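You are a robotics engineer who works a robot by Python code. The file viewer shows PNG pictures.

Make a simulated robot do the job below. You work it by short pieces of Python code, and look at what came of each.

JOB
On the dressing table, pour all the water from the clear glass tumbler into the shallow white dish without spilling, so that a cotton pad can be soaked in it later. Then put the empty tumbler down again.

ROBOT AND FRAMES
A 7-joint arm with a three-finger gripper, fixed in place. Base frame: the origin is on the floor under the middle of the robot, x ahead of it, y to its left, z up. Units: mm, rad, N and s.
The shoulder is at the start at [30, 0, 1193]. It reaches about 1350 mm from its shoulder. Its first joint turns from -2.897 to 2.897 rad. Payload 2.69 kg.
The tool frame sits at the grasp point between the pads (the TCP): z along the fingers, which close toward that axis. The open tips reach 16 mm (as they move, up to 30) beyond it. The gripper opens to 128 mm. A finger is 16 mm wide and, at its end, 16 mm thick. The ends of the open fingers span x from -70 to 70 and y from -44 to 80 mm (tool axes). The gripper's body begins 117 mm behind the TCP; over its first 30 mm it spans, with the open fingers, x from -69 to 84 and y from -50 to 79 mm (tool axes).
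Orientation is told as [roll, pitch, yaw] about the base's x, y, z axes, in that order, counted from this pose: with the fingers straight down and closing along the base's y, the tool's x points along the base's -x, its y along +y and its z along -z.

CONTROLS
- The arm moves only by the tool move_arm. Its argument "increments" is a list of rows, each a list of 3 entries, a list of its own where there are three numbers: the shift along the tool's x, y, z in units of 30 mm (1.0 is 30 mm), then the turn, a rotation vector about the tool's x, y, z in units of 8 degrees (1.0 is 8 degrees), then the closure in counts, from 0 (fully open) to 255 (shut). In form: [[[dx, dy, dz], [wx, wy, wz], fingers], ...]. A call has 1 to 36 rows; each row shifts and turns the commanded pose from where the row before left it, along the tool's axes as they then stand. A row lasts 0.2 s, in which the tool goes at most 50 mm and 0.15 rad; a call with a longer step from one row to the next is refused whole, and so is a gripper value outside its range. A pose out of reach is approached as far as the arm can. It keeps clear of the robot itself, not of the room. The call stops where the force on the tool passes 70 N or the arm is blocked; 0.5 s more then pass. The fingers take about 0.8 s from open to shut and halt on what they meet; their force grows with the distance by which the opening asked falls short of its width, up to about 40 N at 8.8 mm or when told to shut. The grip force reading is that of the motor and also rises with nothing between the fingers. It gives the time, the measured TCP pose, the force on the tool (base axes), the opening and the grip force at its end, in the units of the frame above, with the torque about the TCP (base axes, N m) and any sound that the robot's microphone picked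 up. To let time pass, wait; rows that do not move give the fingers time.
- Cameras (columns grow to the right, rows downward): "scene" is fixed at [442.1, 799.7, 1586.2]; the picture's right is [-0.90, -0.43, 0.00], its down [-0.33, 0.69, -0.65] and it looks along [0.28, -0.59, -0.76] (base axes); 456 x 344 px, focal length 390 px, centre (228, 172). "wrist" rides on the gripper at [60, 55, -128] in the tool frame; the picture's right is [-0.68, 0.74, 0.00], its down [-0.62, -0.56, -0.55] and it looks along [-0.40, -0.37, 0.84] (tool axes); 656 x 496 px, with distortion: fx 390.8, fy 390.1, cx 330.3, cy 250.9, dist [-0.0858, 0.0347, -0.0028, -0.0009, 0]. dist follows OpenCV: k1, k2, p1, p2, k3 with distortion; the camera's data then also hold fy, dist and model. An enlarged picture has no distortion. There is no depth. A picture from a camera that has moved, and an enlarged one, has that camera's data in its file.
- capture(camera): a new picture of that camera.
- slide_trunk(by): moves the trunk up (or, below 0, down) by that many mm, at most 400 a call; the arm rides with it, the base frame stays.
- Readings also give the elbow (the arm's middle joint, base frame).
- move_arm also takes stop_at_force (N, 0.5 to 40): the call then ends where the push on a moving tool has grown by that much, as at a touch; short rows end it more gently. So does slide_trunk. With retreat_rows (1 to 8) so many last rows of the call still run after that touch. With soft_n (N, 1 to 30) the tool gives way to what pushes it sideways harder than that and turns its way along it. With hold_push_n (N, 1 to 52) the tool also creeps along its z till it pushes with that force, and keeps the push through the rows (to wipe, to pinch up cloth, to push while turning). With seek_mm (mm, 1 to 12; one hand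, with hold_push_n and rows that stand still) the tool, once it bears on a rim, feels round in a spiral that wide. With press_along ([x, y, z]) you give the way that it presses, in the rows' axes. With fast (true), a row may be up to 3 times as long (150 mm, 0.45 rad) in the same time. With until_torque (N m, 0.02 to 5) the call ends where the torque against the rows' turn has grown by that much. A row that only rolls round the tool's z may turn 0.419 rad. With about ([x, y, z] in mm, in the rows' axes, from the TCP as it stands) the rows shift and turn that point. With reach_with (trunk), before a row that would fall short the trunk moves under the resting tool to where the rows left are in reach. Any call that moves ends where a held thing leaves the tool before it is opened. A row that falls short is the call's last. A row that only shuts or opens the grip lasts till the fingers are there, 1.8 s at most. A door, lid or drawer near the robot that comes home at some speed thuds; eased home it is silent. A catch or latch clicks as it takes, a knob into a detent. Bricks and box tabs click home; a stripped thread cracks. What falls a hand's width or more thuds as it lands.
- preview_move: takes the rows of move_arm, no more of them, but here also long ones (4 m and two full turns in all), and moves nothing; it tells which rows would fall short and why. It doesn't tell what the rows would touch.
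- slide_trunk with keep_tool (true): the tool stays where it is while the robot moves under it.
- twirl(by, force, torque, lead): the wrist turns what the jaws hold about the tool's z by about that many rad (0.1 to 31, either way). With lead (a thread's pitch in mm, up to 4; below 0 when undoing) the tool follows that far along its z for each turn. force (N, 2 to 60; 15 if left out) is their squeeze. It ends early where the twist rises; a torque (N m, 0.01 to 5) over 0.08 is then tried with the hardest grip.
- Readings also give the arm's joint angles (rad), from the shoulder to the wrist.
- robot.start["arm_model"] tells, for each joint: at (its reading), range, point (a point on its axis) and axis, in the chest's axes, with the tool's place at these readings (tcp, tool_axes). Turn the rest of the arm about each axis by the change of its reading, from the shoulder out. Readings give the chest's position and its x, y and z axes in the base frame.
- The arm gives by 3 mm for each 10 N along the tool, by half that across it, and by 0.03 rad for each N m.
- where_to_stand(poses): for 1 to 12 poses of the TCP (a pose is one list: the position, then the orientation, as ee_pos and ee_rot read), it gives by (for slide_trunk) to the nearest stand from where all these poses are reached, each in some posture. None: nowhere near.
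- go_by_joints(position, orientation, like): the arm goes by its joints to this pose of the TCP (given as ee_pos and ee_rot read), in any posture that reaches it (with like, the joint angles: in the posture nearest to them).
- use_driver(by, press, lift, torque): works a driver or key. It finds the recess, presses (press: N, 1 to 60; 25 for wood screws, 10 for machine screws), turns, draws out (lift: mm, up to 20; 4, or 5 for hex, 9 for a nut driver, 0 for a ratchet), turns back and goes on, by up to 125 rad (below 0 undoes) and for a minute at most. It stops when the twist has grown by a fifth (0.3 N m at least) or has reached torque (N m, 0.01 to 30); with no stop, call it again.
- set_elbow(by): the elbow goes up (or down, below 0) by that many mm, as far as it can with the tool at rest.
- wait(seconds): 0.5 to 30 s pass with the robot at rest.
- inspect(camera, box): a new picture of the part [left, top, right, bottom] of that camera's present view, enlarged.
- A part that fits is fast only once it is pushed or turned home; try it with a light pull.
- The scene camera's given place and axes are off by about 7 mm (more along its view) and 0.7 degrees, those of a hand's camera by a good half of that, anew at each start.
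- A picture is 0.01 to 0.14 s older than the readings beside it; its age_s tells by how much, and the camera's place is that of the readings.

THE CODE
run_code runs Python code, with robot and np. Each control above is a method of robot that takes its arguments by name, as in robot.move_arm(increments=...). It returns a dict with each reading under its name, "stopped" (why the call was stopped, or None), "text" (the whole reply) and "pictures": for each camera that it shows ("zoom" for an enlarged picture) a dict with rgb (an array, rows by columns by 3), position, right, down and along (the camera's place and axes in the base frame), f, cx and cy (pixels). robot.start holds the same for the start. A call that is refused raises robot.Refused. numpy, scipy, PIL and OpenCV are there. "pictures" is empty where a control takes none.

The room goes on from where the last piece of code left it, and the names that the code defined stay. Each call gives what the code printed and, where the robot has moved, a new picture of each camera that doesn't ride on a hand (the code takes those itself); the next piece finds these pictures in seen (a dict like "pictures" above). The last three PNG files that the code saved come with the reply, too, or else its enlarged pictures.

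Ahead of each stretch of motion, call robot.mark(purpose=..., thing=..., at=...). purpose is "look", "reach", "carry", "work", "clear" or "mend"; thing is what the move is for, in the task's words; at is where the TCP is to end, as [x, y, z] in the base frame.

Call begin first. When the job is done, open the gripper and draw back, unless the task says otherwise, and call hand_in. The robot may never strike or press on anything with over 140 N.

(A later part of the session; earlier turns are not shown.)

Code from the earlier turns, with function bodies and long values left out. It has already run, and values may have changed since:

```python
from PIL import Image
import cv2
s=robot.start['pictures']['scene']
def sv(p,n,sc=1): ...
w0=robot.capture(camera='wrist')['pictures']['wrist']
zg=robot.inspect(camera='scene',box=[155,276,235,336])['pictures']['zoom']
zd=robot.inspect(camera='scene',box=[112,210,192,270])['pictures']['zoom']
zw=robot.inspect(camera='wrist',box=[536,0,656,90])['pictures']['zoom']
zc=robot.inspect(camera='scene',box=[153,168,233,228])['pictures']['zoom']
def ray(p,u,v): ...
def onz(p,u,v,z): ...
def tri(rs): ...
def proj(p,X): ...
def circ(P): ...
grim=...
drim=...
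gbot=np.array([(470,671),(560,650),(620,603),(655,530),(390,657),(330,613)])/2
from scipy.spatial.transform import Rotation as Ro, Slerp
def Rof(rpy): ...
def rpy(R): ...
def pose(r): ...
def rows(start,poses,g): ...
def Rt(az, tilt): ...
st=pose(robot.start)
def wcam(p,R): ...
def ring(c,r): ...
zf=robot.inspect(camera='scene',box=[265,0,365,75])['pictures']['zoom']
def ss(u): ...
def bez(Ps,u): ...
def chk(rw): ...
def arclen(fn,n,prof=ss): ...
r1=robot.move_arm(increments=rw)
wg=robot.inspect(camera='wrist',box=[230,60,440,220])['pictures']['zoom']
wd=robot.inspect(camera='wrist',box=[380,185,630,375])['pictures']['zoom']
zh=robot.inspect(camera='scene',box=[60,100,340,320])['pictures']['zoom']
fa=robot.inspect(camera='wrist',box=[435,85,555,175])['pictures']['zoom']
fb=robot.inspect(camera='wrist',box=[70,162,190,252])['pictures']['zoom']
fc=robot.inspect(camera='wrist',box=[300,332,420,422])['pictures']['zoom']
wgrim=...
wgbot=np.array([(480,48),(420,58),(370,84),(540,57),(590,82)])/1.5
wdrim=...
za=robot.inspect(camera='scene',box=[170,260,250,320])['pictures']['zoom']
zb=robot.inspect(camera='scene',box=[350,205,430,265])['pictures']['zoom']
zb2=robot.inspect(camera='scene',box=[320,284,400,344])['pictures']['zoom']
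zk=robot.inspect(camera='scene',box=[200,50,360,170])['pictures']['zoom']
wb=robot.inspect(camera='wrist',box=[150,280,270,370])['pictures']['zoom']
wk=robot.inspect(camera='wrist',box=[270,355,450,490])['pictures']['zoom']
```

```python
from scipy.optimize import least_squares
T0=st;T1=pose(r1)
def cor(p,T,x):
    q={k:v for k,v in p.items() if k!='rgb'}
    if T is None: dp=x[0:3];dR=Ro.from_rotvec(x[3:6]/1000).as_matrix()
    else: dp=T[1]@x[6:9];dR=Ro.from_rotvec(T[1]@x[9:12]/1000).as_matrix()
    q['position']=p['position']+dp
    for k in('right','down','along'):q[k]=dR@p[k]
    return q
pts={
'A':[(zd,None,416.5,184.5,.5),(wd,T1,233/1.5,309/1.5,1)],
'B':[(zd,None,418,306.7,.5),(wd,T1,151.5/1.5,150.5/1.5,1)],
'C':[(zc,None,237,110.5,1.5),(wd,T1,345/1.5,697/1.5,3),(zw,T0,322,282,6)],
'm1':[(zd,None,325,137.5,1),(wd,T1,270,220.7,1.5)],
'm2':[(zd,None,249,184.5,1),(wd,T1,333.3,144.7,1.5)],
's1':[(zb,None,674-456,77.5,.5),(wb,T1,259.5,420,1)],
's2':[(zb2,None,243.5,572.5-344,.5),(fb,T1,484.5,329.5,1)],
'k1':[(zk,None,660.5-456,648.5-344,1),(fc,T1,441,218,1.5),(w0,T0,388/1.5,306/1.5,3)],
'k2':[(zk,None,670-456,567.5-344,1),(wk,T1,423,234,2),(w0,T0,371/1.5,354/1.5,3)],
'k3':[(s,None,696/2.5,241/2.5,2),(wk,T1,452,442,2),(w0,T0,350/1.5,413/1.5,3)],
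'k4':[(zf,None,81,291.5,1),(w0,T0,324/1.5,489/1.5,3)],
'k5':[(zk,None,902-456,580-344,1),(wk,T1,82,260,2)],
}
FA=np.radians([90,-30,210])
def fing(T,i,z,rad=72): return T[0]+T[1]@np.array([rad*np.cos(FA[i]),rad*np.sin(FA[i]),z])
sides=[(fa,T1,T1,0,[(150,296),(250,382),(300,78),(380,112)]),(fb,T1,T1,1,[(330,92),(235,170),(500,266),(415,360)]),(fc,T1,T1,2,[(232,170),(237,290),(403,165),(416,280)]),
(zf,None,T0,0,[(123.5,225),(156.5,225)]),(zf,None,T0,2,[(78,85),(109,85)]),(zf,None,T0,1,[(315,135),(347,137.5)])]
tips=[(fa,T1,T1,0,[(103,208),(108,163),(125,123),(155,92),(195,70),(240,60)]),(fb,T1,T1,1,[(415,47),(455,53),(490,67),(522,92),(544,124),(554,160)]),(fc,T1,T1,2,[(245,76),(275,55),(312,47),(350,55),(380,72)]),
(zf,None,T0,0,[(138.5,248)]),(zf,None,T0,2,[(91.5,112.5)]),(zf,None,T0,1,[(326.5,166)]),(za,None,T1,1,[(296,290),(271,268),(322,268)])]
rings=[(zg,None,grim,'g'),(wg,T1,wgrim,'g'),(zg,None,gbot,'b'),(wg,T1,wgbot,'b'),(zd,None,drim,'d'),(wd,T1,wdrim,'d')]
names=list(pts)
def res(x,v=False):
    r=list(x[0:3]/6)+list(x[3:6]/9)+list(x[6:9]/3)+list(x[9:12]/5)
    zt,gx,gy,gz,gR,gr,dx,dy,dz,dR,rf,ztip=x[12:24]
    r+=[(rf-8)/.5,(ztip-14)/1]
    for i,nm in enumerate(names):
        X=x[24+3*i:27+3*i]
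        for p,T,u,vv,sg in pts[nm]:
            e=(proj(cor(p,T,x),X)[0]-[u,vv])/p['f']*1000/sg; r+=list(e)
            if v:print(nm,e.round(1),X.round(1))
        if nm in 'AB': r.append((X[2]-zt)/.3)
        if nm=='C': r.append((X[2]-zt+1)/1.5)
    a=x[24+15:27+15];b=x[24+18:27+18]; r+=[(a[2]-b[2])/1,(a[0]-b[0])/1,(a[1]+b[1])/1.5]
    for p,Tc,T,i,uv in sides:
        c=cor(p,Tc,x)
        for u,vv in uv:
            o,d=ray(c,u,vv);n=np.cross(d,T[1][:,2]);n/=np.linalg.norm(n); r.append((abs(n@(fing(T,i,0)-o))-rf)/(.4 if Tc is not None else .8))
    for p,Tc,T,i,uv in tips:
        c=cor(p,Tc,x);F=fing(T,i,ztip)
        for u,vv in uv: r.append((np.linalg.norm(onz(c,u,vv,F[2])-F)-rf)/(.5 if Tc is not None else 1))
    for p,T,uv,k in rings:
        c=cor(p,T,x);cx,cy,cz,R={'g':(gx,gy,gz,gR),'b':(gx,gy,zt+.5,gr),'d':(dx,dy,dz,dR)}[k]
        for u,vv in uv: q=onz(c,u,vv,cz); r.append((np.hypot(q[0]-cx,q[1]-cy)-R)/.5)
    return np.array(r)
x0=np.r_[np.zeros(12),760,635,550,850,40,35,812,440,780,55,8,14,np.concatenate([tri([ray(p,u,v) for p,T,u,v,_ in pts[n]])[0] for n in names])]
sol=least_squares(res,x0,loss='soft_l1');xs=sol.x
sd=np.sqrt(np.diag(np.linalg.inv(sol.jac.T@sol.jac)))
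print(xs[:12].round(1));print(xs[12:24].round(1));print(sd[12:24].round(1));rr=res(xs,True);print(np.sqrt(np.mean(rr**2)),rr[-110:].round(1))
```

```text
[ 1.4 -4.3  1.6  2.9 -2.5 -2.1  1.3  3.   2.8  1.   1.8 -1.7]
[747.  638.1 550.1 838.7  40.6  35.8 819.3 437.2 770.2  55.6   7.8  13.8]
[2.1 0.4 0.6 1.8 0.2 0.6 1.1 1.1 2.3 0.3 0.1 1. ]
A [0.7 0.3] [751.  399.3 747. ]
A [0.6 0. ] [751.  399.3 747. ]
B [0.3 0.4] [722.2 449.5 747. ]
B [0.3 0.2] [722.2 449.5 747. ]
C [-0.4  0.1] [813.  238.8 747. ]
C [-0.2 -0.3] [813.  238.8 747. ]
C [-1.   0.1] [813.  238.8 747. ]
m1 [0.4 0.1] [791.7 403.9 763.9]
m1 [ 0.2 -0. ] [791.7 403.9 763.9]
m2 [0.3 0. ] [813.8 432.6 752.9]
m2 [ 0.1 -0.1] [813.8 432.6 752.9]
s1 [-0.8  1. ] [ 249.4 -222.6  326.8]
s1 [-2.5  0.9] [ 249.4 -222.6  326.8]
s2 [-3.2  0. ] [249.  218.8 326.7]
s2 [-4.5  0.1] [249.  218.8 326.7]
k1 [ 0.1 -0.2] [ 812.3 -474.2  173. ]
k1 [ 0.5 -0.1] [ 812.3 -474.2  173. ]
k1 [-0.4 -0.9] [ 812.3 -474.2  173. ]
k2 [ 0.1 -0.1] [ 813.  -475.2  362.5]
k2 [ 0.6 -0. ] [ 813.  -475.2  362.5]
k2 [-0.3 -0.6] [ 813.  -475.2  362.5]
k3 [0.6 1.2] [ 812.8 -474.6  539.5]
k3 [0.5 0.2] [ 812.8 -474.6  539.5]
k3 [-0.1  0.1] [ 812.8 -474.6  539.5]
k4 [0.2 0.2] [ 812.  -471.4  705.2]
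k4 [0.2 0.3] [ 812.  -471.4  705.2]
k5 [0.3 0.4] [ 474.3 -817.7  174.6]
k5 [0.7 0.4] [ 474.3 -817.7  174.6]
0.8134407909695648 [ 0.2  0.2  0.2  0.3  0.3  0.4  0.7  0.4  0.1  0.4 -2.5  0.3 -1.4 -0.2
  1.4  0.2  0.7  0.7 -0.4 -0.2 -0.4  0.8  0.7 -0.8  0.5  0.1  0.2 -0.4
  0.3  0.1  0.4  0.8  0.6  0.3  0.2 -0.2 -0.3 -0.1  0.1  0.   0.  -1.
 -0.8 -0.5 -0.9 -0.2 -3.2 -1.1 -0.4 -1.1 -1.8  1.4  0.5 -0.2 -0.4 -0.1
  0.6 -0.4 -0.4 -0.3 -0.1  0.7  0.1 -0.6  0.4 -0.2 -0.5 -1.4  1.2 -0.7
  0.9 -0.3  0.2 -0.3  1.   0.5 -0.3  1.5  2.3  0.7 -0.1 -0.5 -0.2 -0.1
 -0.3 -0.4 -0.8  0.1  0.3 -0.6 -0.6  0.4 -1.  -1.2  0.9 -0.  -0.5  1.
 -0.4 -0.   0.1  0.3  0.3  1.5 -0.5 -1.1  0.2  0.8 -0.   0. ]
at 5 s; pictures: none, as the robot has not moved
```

```python
def line(a,b,n,prof=ss):
    sl=Slerp([0,1],Ro.from_matrix([a[1],b[1]]))
    return [(a[0]+(b[0]-a[0])*prof((i+1)/n),sl(prof((i+1)/n)).as_matrix()) for i in range(n)]
G=(np.array([638.0,549.8,835.5]),Rt(42,0))
n=9
rw=rows(T1,line(T1,G,n),[50*min(1,(i+1)/6) for i in range(n)]);print(chk(rw))
robot.mark(purpose='reach',thing='clear glass tumbler',at=G[0].tolist())
r2=robot.move_arm(increments=rw);print(r2['text'])
w2=robot.capture(camera='wrist')['pictures']['wrist']; sv(w2,'w2.png',2)
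z2=robot.inspect(camera='scene',box=[130,250,255,344])['pictures']['zoom']; sv(z2,'z2.png',2)
```

```text
(np.float64(18.76773121078546), np.float64(0.0008231667857717141))
time_s: 7.2
ee_pos: [637.1, 549.0, 836.3]
ee_rot: [0.002, -0.001, -0.834]
contact_force: [-1.3, -0.7, -0.1]
wrist_torque: [0.02, 0.01, -0.02]
finger_gap: 102.3
grasp_force: 0.1
joint angles: [-0.737, 0.66, 0.56, 1.185, 0.0, 0.735, 1.571]
elbow: [359.3, 295.8, 1463.9]
joints allow a turn about the tool's z of: [1.396, -4.538]
trunk travel left (down, up): [-140.0, 210.0]
chest position: [0.7, 0.4, 1193.2]
chest axes: [[1.0, 0.0004, -0.0001], [-0.0004, 1.0, -0.0001], [0.0001, 0.0001, 1.0]]
at 7 s; pictures: scene, w2.png, z2.png
```

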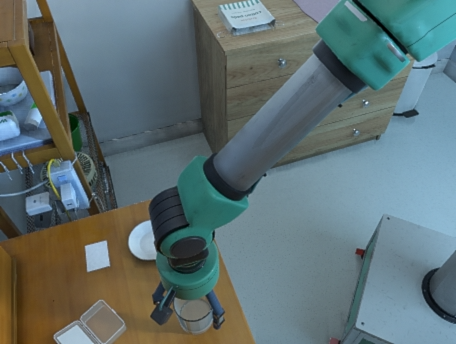

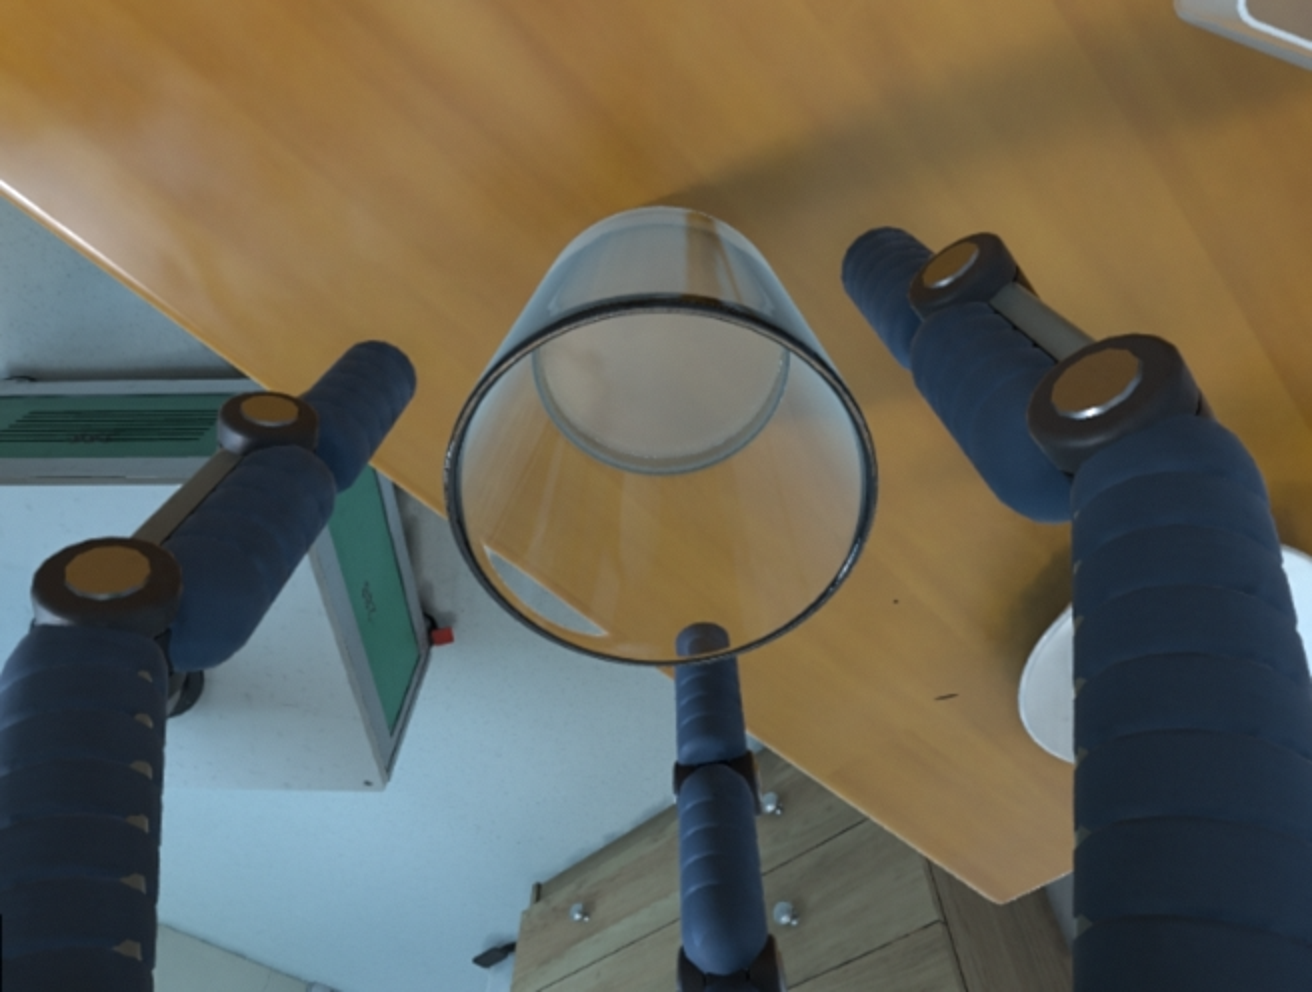

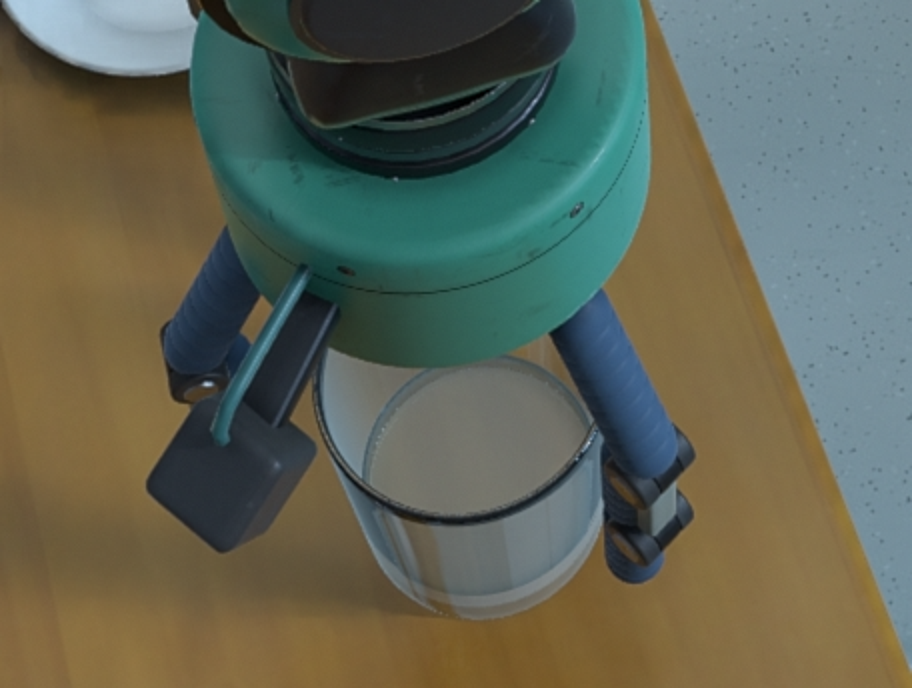

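```python
T2=pose(r2)
w2rim=np.array([(660,294),(444,490),(878,480),(665,665),(500,348),(825,352),(490,594),(835,590),(570,648),(760,646),(570,309),(750,306)])/2
pts['A'].append((w2,T2,946/2,697/2,1.5));pts['B'].append((w2,T2,895.5/2,601.5/2,1.5));pts['C'].append((w2,T2,1001/2,906/2,3))
rings.append((w2,T2,w2rim,'g'))
sol=least_squares(res,xs,loss='soft_l1');xs=sol.x
print(xs[:12].round(1));print(xs[12:24].round(1));print(np.sqrt(np.diag(np.linalg.inv(sol.jac.T@sol.jac)))[12:24].round(1))
print(T2[1].T@(xs[13:16]-T2[0]))
c=cor(w2,T2,xs);im=cv2.resize(w2['rgb'],None,fx=2,fy=2,interpolation=cv2.INTER_CUBIC)
for rg in (ring(xs[13:16],xs[16]),ring((xs[13],xs[14],xs[12]),xs[17]),ring(xs[18:21],xs[21])):
    cv2.polylines(im,[(proj(c,rg)*2).round().astype(np.int32)],True,(255,0,0),1)
for i in range(3):
    for z in (22,0,-10):
        cv2.polylines(im,[(proj(c,ring(fing(T2,i,z,51.15+8),8))*2).round().astype(np.int32)],True,(0,255,0),1)
Image.fromarray(im).save('ov.png')
```

```text
[ 3.9 -5.   4.8  5.8  2.  -2.9  0.4  3.2  2.3  1.3  8.2 -1.3]
[747.3 637.5 550.8 838.5  40.8  36.  819.1 437.3 767.9  55.6   7.8  13.9]
[1.6 0.3 0.5 1.3 0.2 0.4 1.1 1.  2.3 0.3 0.1 1. ]
[ 1.06333882  1.56795867 -2.19998674]
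at 7 s; pictures: ov.png
```

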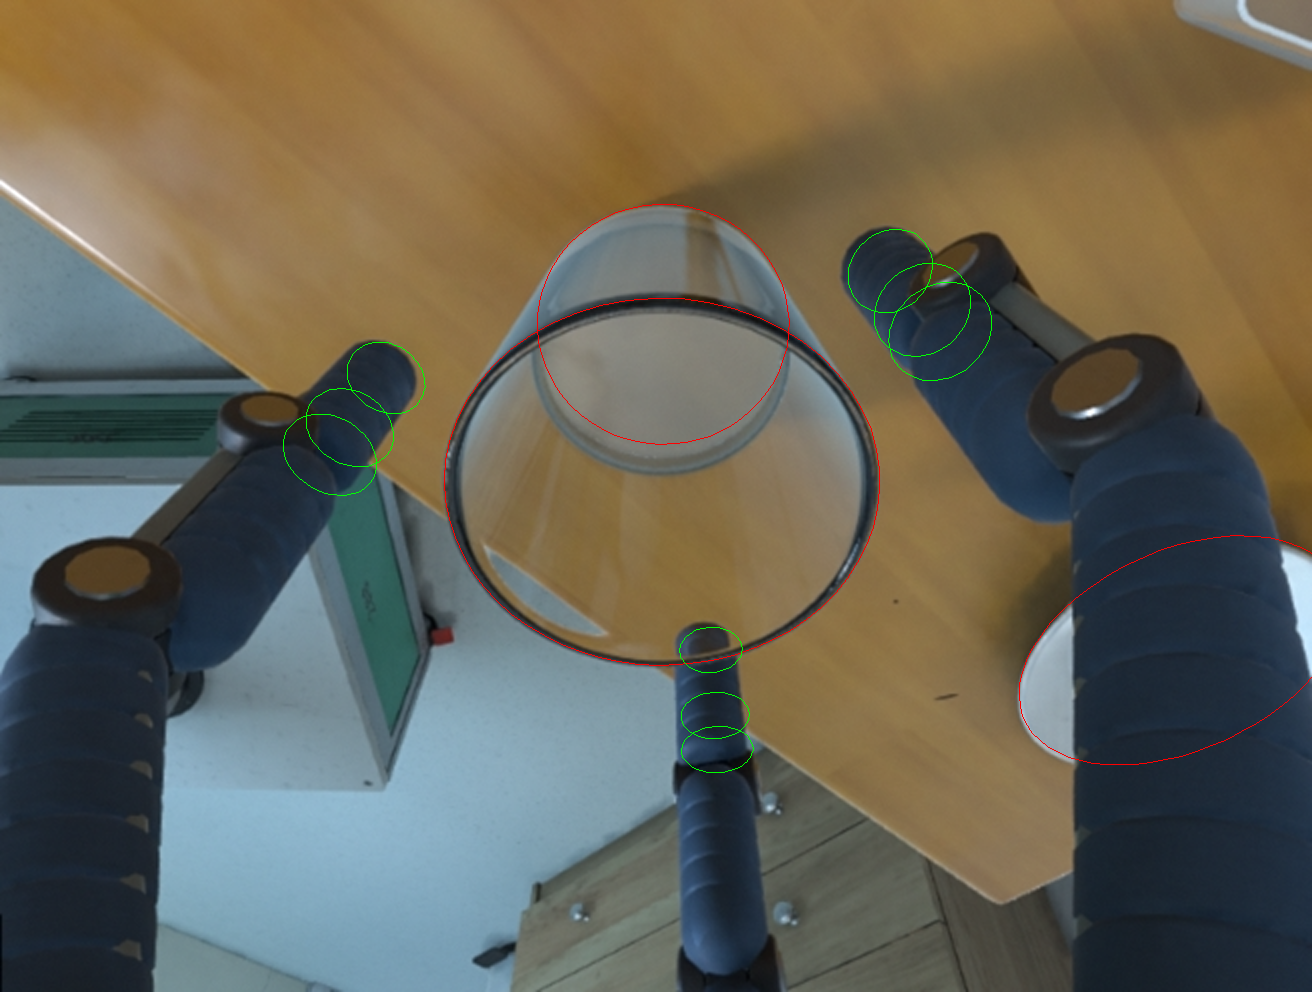

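```python
robot.mark(purpose='reach',thing='clear glass tumbler',at=[637.6,550.5,835.5])
Z=[0,0,0]
rw=[[[.5/30,.7/30,.4/30],Z,70],[[.5/30,.7/30,.4/30],Z,86],[Z,Z,98],[Z,Z,110],[Z,Z,110],[Z,Z,110]]
r3=robot.move_arm(increments=rw);print(r3['text'])
w3=robot.capture(camera='wrist')['pictures']['wrist']; sv(w3,'w3.png',2)
```

```text
time_s: 9.4
ee_pos: [637.3, 552.3, 836.0]
ee_rot: [0.001, 0.002, -0.846]
contact_force: [0.1, 0.7, -0.1]
mean force: [0.18, 0.99, -0.16]
wrist_torque: [0.04, 0.03, 0.04]
finger_gap: 76.8
grasp_force: 15.2
joint angles: [-0.737, 0.667, 0.557, 1.178, 0.002, 0.74, 1.581]
elbow: [360.2, 298.9, 1459.7]
joints allow a turn about the tool's z of: [1.396, -4.538]
trunk travel left (down, up): [-140.0, 210.0]
chest position: [0.7, 0.4, 1193.2]
chest axes: [[1.0, 0.0004, -0.0001], [-0.0004, 1.0, -0.0002], [0.0001, 0.0002, 1.0]]
at 9 s; pictures: scene, w3.png
```

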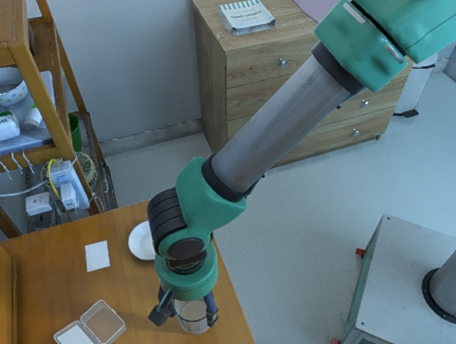

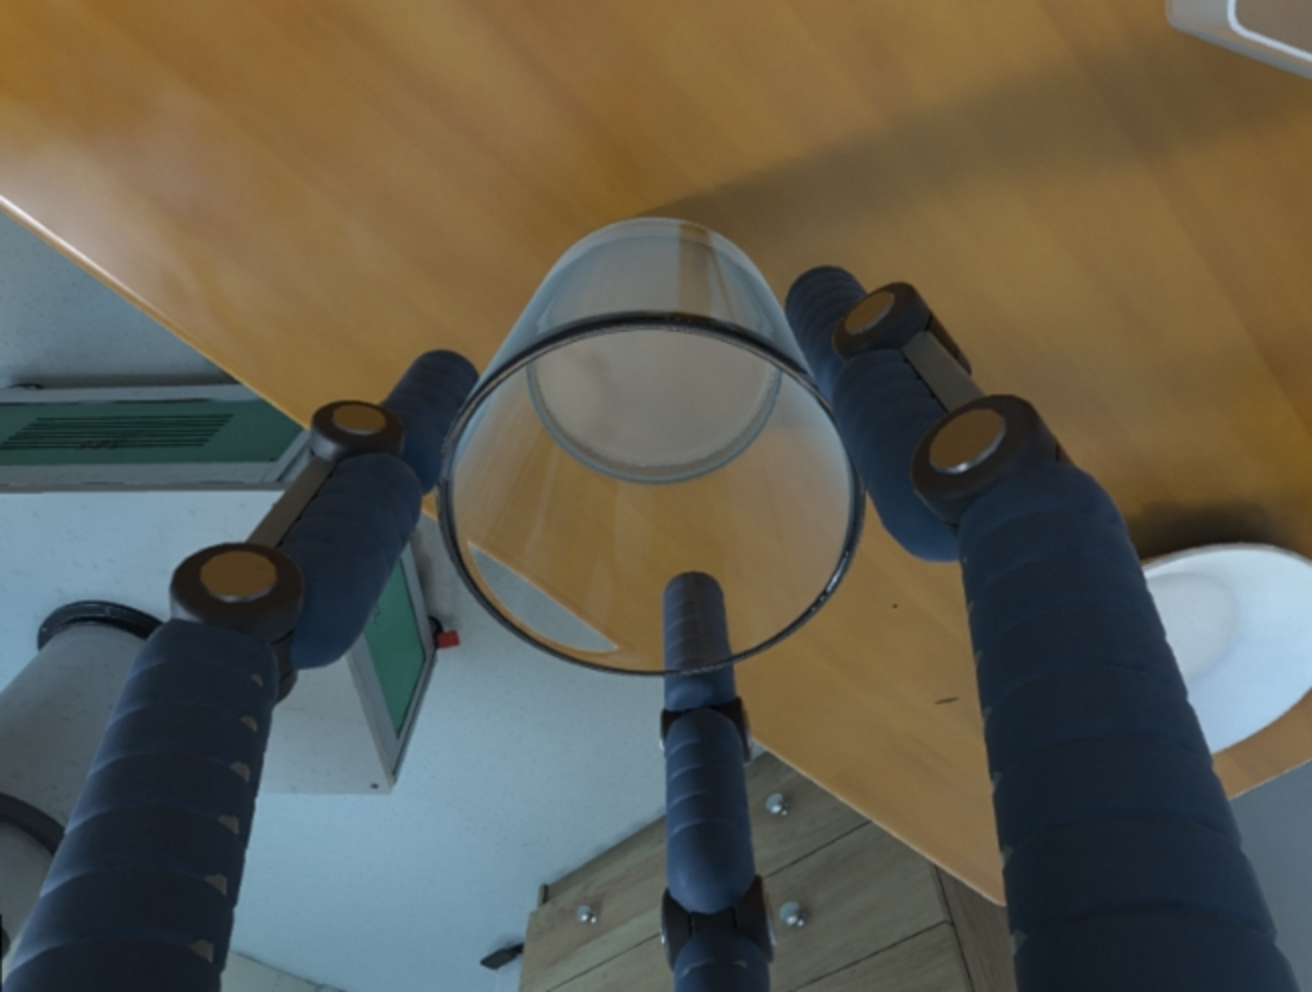

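```python
T3=pose(r3)
gc=np.array([637.5,550.8]);ZT=747.2;DC=np.array([819.2,437.3]);DZ=770
# water ring
for p,T,uv in ((wg,T1,np.array([(281,280),(686,280),(485,495),(330,425),(640,420),(400,478),(570,477)])/1.5),(zg,None,np.array([(470,254),(350,298),(290,395),(580,285),(630,345)])/2)):
    c=cor(p,T,xs)
    for z in (762,766,770,774): print(z,circ(np.array([onz(c,u,v,z) for u,v in uv])))
g=np.mgrid[-39:39:1.,-39:39:1.,0:91.5:1.].reshape(3,-1).T+.5
for zb_ in (6,10,14):
    ins=g[(np.hypot(g[:,0],g[:,1])<33.5+g[:,2]*4.6/91.5)&(g[:,2]>zb_)]
    print(zb_,'vol',(ins[:,2]<23).sum()/1000,[(t,round((((ins[:,1]+38.1)*np.sin(np.radians(t))+(ins[:,2]-91.5)*np.cos(np.radians(t)))<0).sum()/1000)) for t in range(50,91,5)])
J1=np.array([30.6,0.3])
def azof(p): return np.degrees(np.arctan2(p[1]-J1[1],p[0]-J1[0]))
lipT=np.array([0,-40.5,-2.5])
def atlip(L,t):
    R=Rt(azof(L),t); return (np.array(L)-R@lipT,R)
az=azof(DC);h=np.array([np.cos(np.radians(az)),np.sin(np.radians(az)),0])
def LP(d,z): return np.r_[DC,z]+d*h
glassP=np.vstack([ring((0,0,z),40.7-(z+2.5)*4.7/91.5) for z in np.linspace(-2.5,89,24)])
handP=np.vstack([ring((0,0,z),51) for z in np.linspace(-180,-117,8)]+[ring((0,0,z),47) for z in np.linspace(-330,-180,12)]+[ring((50*np.cos(a),50*np.sin(a),z),12) for a in FA for z in np.linspace(-110,28,20)])
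nrm=np.array([0.70,0.714])
def clear(T):
    o=[]
    for Pn in (glassP,handP):
        Q=T[0]+Pn@T[1].T
        dd=np.hypot(np.maximum(np.hypot(*(Q[:,:2]-DC).T)-56,0),np.maximum(Q[:,2]-DZ,0)).min()
        dt=np.hypot(np.maximum(-(Q[:,:2]-[813,239])@nrm,0),np.maximum(Q[:,2]-ZT,0)).min()
        o+=[round(dd),round(dt)]
    return o
L0=T3[0]+T3[1]@lipT
B=[L0,L0+[0,0,85],LP(0,905)+[-15,10,0],LP(9,826)]
n=22
us=arclen(lambda u:bez(B,u),n)
tl=[50*ss(np.clip(((i+1)/n-.25)/.75,0,1)) for i in range(n)]
Pc=[atlip(bez(B,u),t) for u,t in zip(us,tl)]
for T,t in zip(Pc,tl): print(T[0].round(),round(t),clear(T))
rwc=[[Z,Z,120],[Z,Z,120]]+rows(T3,Pc,120);print(chk(rwc))
print(robot.preview_move(increments=rwc+rows(Pc[-1],[atlip(LP(9,z),t) for t,z in((60,810),(75,795),(88,791),(100,803))],120))['text'])
```

```text
762 (array([637.5, 548.9]), np.float64(34.7), np.float64(0.1))
766 (array([637.5, 549.9]), np.float64(34.3), np.float64(0.1))
770 (array([637.5, 551. ]), np.float64(33.8), np.float64(0.1))
774 (array([637.5, 552. ]), np.float64(33.4), np.float64(0.1))
762 (array([638.9, 548.3]), np.float64(34.2), np.float64(0.21))
766 (array([638. , 549.5]), np.float64(34.0), np.float64(0.21))
770 (array([637.1, 550.7]), np.float64(33.9), np.float64(0.21))
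774 (array([636.1, 551.9]), np.float64(33.7), np.float64(0.21))
6 vol 62.552 [(50, 158), (55, 127), (60, 98), (65, 71), (70, 48), (75, 29), (80, 13), (85, 2), (90, 0)]
10 vol 48.096 [(50, 144), (55, 115), (60, 88), (65, 64), (70, 43), (75, 26), (80, 12), (85, 2), (90, 0)]
14 vol 33.464 [(50, 129), (55, 103), (60, 78), (65, 57), (70, 38), (75, 23), (80, 10), (85, 2), (90, 0)]
[637. 553. 838.] 0 [122, 1, 123, 62]
[637. 553. 843.] 0 [122, 6, 124, 67]
[639. 552. 850.] 0 [121, 14, 125, 75]
[643. 550. 860.] 0 [117, 24, 126, 85]
[651. 547. 869.] 0 [109, 33, 124, 94]
[663. 542. 878.] 0 [98, 42, 120, 103]
[677. 536. 885.] 1 [84, 48, 114, 109]
[694. 529. 891.] 3 [70, 53, 108, 114]
[711. 522. 895.] 6 [57, 56, 103, 116]
[730. 514. 898.] 9 [47, 57, 99, 117]
[748. 506. 900.] 13 [41, 58, 95, 117]
[766. 498. 900.] 17 [36, 57, 92, 115]
[783. 490. 899.] 22 [33, 55, 89, 112]
[799. 483. 896.] 26 [30, 53, 85, 107]
[813. 476. 892.] 31 [27, 50, 79, 102]
[826. 470. 887.] 35 [23, 46, 72, 95]
[836. 465. 880.] 39 [19, 41, 65, 88]
[843. 461. 873.] 43 [17, 36, 58, 80]
[848. 458. 866.] 46 [18, 31, 50, 73]
[850. 456. 861.] 48 [18, 27, 44, 67]
[851. 455. 857.] 49 [17, 24, 40, 63]
[852. 455. 855.] 50 [16, 23, 39, 62]
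(np.float64(20.07336177817646), np.float64(0.08085269340802571))
every row is in reach
at 9 s; pictures: scene
```

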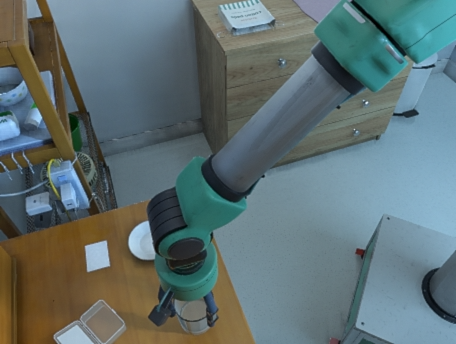

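```python
robot.mark(purpose='carry',thing='clear glass tumbler',at=Pc[-1][0].tolist())
r4=robot.move_arm(increments=rwc);print(r4['text'])
T4=pose(r4);print(Pc[-1][0].round(1),rpy(Pc[-1][1]).round(3),'lip',(T4[0]+T4[1]@lipT).round(1),clear(T4))
w4=robot.capture(camera='wrist')['pictures']['wrist']; sv(w4,'w4.png',2)
z4=robot.inspect(camera='scene',box=[70,170,250,306])['pictures']['zoom']; sv(z4,'z4.png',2)
```

```text
time_s: 15.5
ee_pos: [854.4, 456.8, 854.8]
ee_rot: [0.867, -0.003, -1.058]
contact_force: [0.6, -1.1, -3.4]
wrist_torque: [-0.07, 0.12, 0.01]
finger_gap: 76.8
grasp_force: 37.7
joint angles: [-0.506, 0.511, 0.876, 1.18, -0.012, -0.293, 1.574]
elbow: [393.2, 201.4, 1438.3]
joints allow a turn about the tool's z of: [0.0, 0.0]
trunk travel left (down, up): [-140.0, 210.0]
chest position: [0.9, 0.3, 1193.2]
chest axes: [[1.0, 0.0004, -0.0002], [-0.0004, 1.0, -0.0001], [0.0002, 0.0001, 1.0]]
[851.5 455.2 855.4] [ 0.873  0.    -1.065] lip [829.9 442.9 825.5] [17, 23, 38, 61]
at 15 s; pictures: scene, w4.png, z4.png
```

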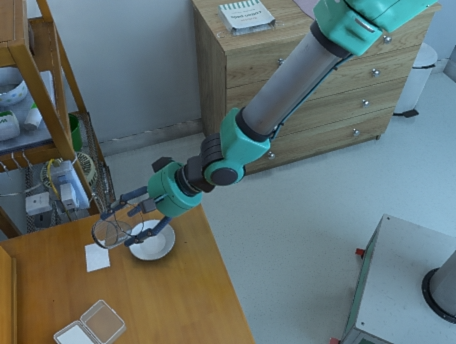

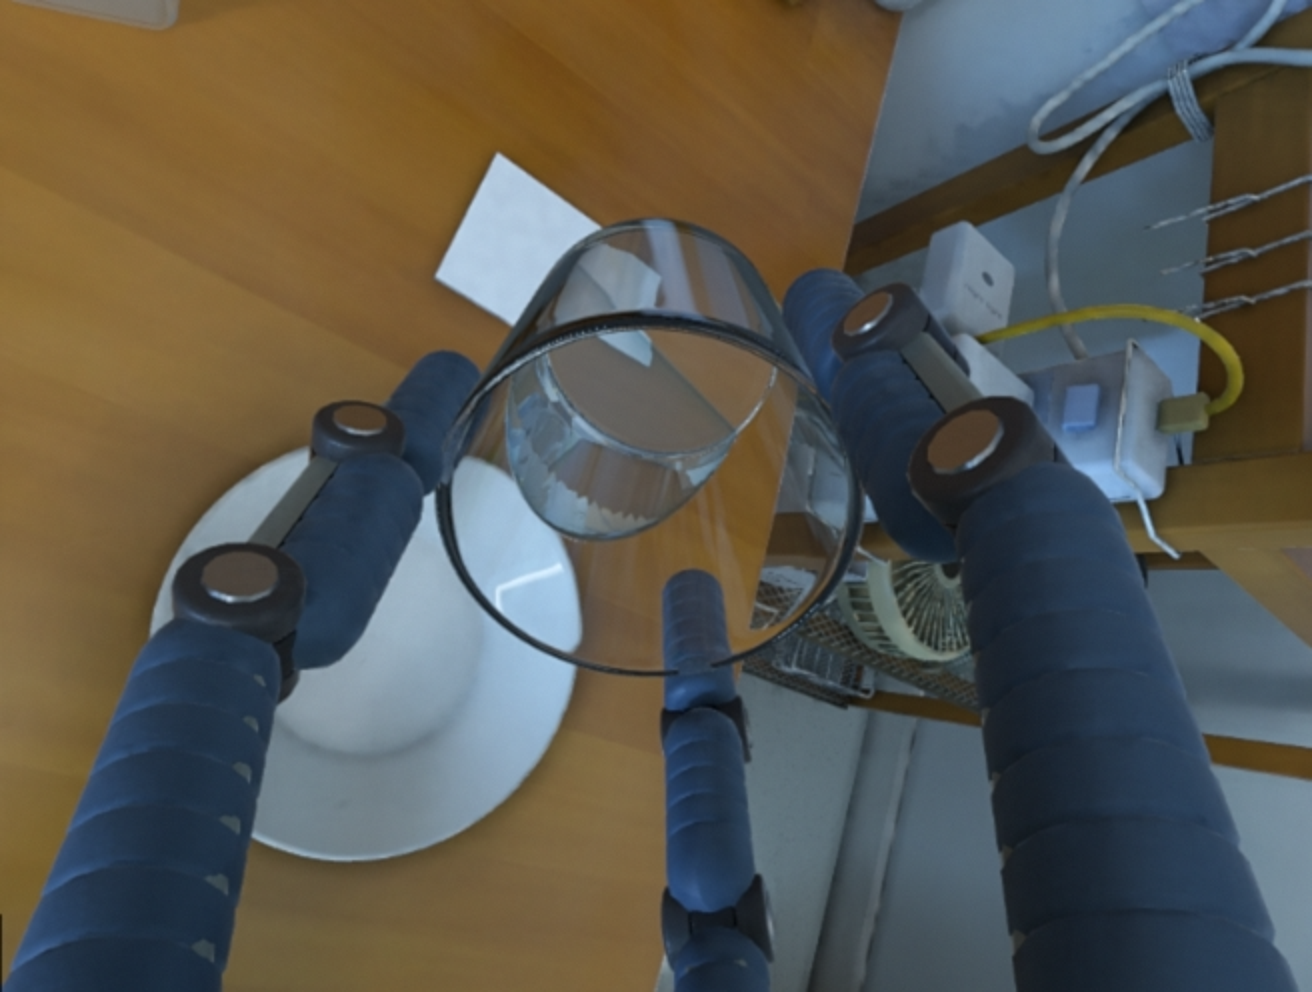

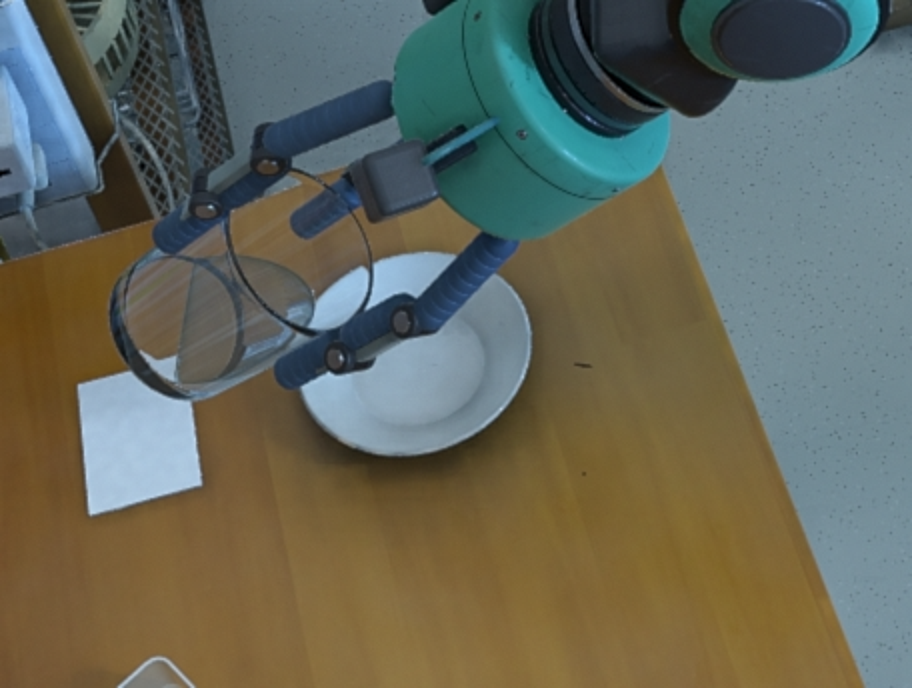

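```python
w4d=np.array([(582,630),(355,862),(255,838),(450,840),(530,772),(570,700),(570,555),(152,620),(185,535),(240,479),(300,448)])/2
rings.append((w4,T4,w4d,'d'))
sol=least_squares(res,xs,loss='soft_l1');xs=sol.x
print(xs[:12].round(1));print(xs[12:24].round(1))
def ov(p,T,Tn,name,sc=2):
    c=cor(p,T,xs);im=cv2.resize(p['rgb'],None,fx=sc,fy=sc,interpolation=cv2.INTER_CUBIC)
    L=Tn[0]+Tn[1]@lipT
    for rg in (ring(xs[18:21],xs[21]),Tn[0]+ring((0,0,-2.5),40.6)@Tn[1].T,Tn[0]+ring((0,0,89),36)@Tn[1].T,np.array([L,[L[0],L[1],753]]))+((Tn[0]+ring((0,0,-175),50)@Tn[1].T,Tn[0]+ring((0,0,-117),50)@Tn[1].T) if T is None else ()):
        cv2.polylines(im,[(proj(c,rg)*sc).round().astype(np.int32)],True,(255,0,0),1)
    Image.fromarray(im).save(name)
ov(w4,T4,T4,'o1.png');ov(z4,None,T4,'o2.png')
from scipy.interpolate import PchipInterpolator as Pch
zl=Pch([50,60,68,76,86,93,100],[826,811,801,795,792,795,803])
for t in range(50,101,5): print(t,clear(atlip(LP(9,float(zl(t))),t)))
```

```text
[ 4.2 -5.   4.3  5.8  2.3 -2.8  0.5  3.2  2.3  1.   7.6 -0.8]
[747.6 637.5 551.  838.6  40.7  36.  816.5 440.1 772.8  55.1   7.7  14. ]
50 [16, 23, 39, 62]
55 [16, 22, 34, 56]
60 [15, 22, 29, 52]
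65 [14, 23, 25, 47]
70 [14, 25, 22, 45]
75 [15, 29, 21, 44]
80 [17, 35, 22, 44]
85 [20, 41, 23, 44]
90 [23, 46, 27, 36]
95 [26, 49, 26, 25]
100 [33, 56, 28, 16]
at 15 s; pictures: o1.png, o2.png
```

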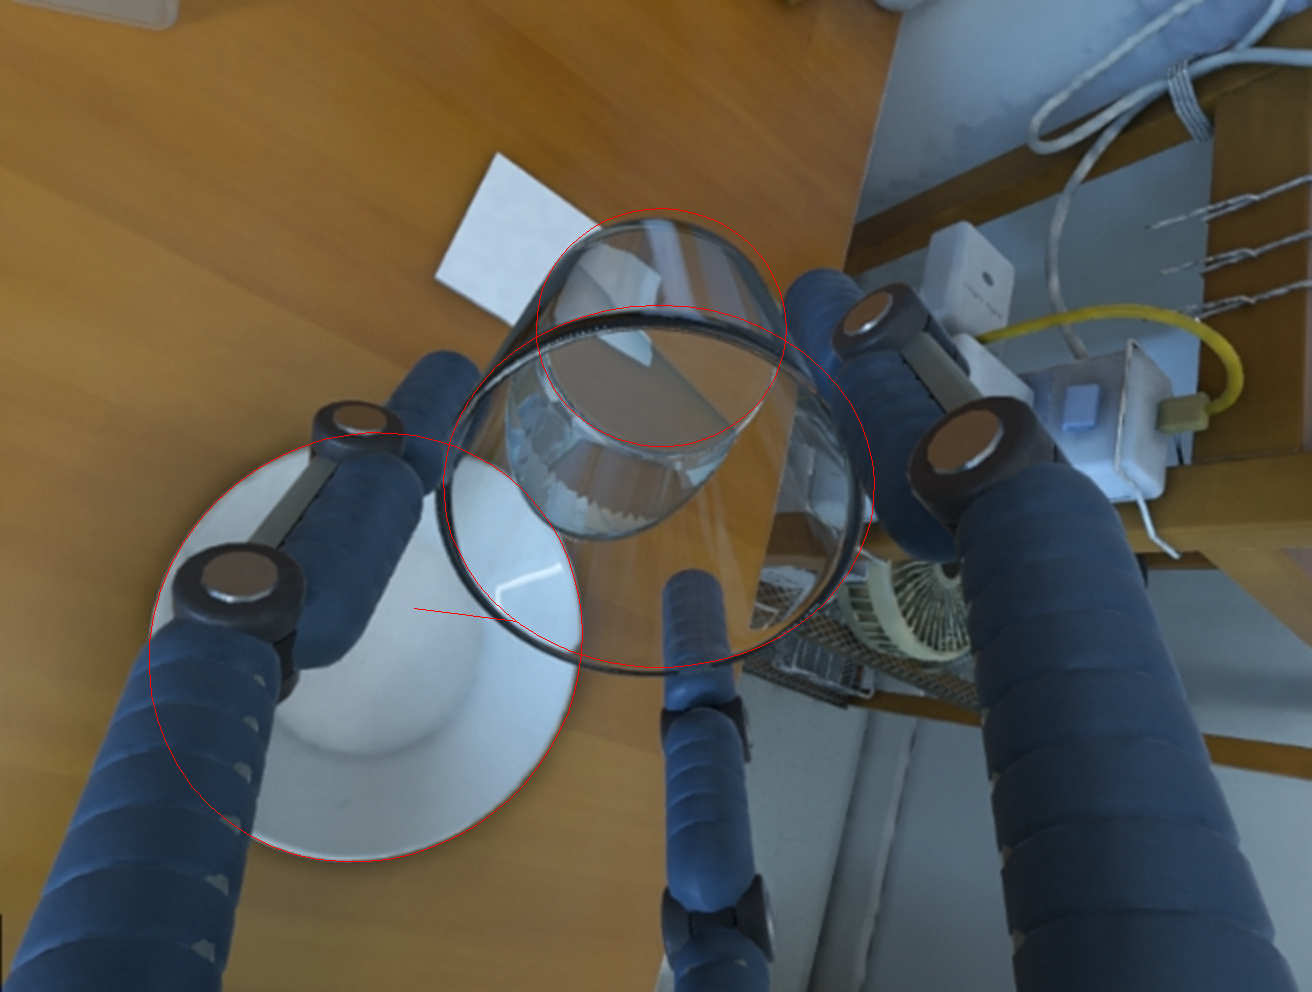

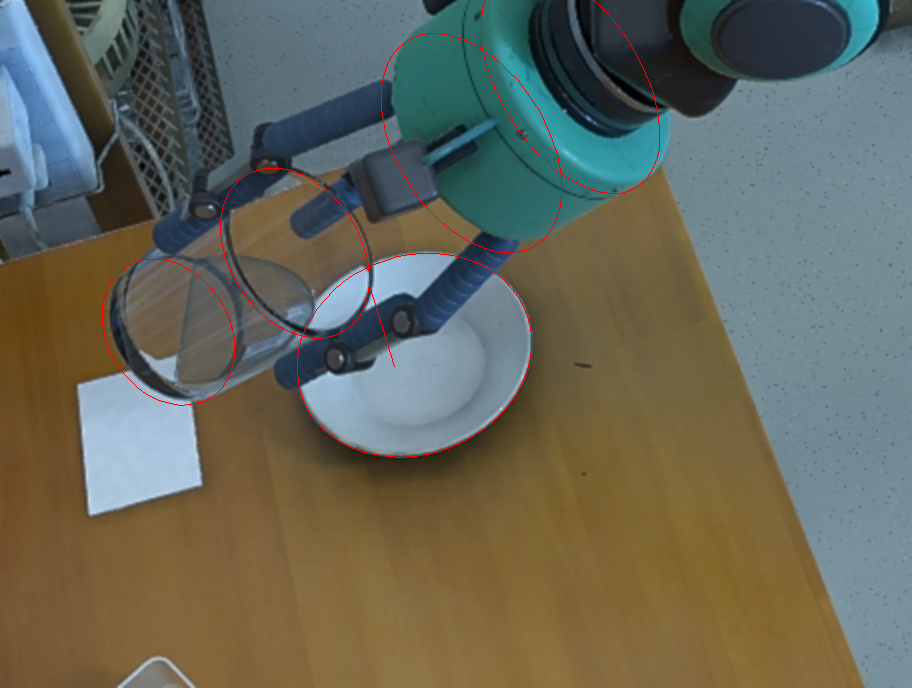

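```python
DC=np.array([817.,439.5]);DZ=773;ZT=747.6
az=azof(DC);h=np.array([np.cos(np.radians(az)),np.sin(np.radians(az)),0])
zl=Pch([50,60,68,76,86,93,100],[825.5,812,803,797,794,797,805])
tt=Pch([0,1,7,28,35,36],[49.7,50.8,64,88,99.3,100])
off=(T4[0]+T4[1]@lipT)-LP(9,825.5)
Pp=[]
for i in range(1,37):
    t=float(tt(i)); Pp.append(atlip(LP(9,float(zl(t)))+off*(1-ss(min(1,i/7))),t))
rw=rows(T4,Pp,120);print(chk(rw),np.min([clear(T) for T in Pp],axis=0))
robot.mark(purpose='work',thing='water from the clear glass tumbler into the shallow white dish',at=Pp[-1][0].tolist())
r5=robot.move_arm(increments=rw);print(r5['text'])
r5=robot.wait(seconds=1.5);print(r5['text'])
T5=pose(r5);print(Pp[-1][0].round(1),'lip',(T5[0]+T5[1]@lipT).round(1),clear(T5))
w5=robot.capture(camera='wrist')['pictures']['wrist']; sv(w5,'w5.png',2)
z5=robot.inspect(camera='scene',box=[70,170,250,306])['pictures']['zoom']; sv(z5,'z5.png',2)
```

```text
(np.float64(3.2605002985486053), np.float64(0.04434854316044807)) [13 22 20 18]
time_s: 23.1
ee_pos: [820.3, 440.6, 845.7]
ee_rot: [1.752, 0.005, -1.06]
contact_force: [0.7, 0.1, -2.9]
wrist_torque: [-0.08, 0.15, 0.0]
finger_gap: 76.8
grasp_force: 37.9
joint angles: [-0.51, 0.744, 1.14, 0.956, 0.0, -1.449, 1.576]
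elbow: [410.3, 209.6, 1265.3]
joints allow a turn about the tool's z of: [1.396, -4.538]
trunk travel left (down, up): [-140.0, 210.0]
chest position: [0.7, 0.3, 1193.2]
chest axes: [[1.0, 0.0004, -0.0001], [-0.0004, 1.0, -0.0001], [0.0001, 0.0001, 1.0]]
time_s: 24.6
ee_pos: [820.4, 440.6, 845.4]
ee_rot: [1.752, 0.005, -1.06]
contact_force: [-0.1, 0.7, -4.1]
mean force: [0.09, 0.21, -2.73]
wrist_torque: [-0.07, 0.11, -0.03]
finger_gap: 76.8
grasp_force: 37.4
joint angles: [-0.508, 0.744, 1.14, 0.956, -0.002, -1.449, 1.576]
elbow: [410.3, 209.6, 1265.3]
trunk travel left (down, up): [-140.0, 210.0]
chest position: [0.9, 0.4, 1193.2]
chest axes: [[1.0, 0.0004, -0.0002], [-0.0004, 1.0, -0.0002], [0.0002, 0.0002, 1.0]]
[820.9 441.7 845.3] lip [824.5 443.1 805.1] [32, 57, 26, 17]
at 25 s; pictures: scene, w5.png, z5.png
```

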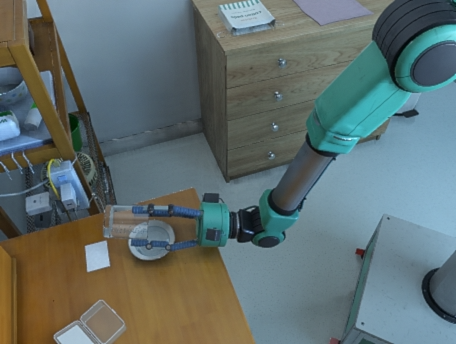

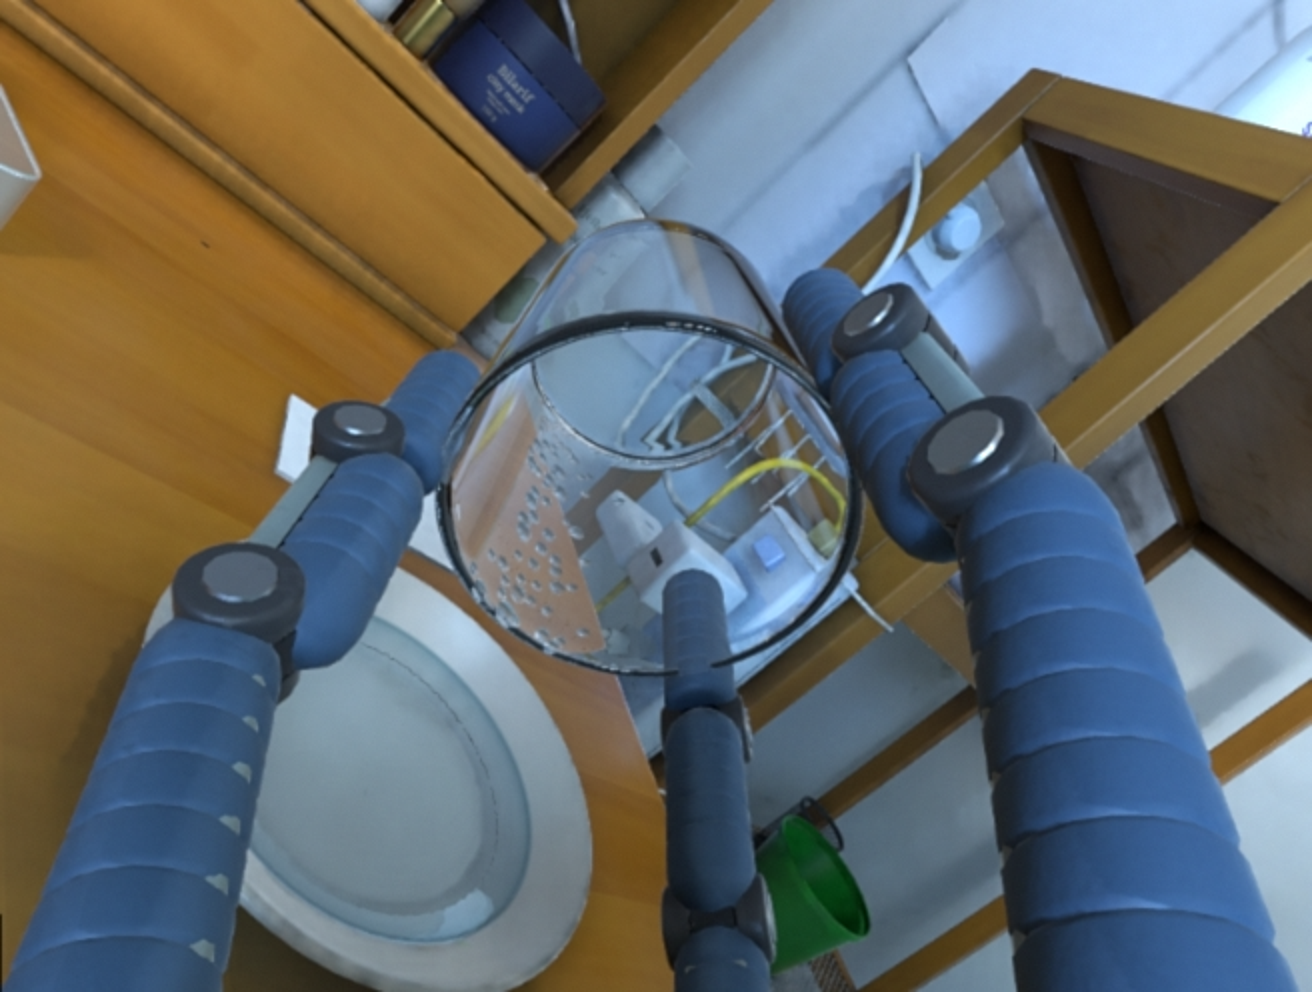

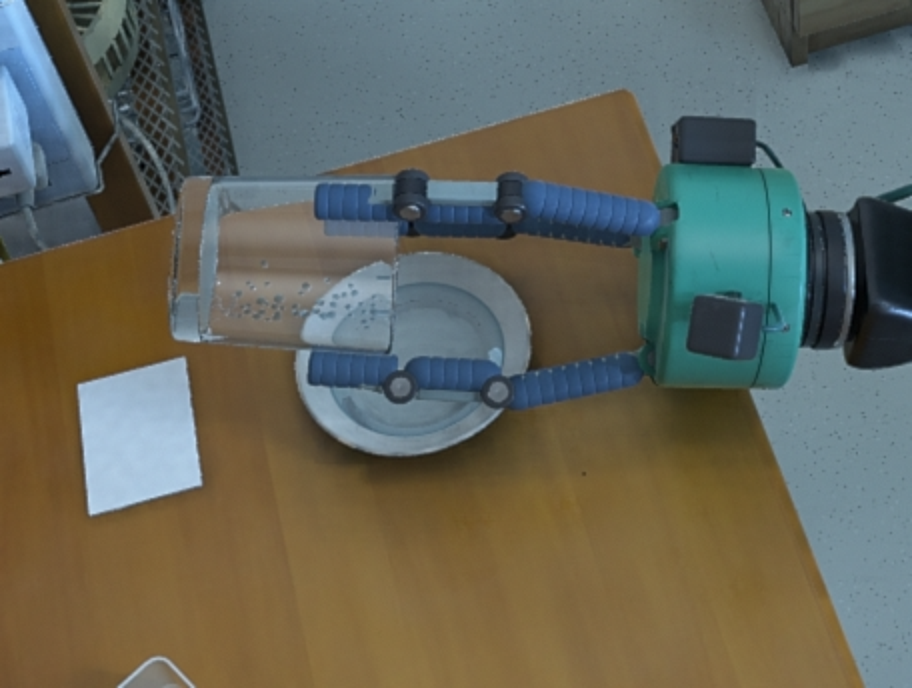

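```python
a=robot.inspect(camera='wrist',box=[170,180,400,355])['pictures']['zoom']
r5=robot.wait(seconds=1.0);T5=pose(r5)
b=robot.inspect(camera='wrist',box=[170,180,400,355])['pictures']['zoom']
Image.fromarray(np.hstack([a['rgb'],b['rgb']])).save('cmp.png')
```

```text
at 26 s; pictures: scene, cmp.png
```

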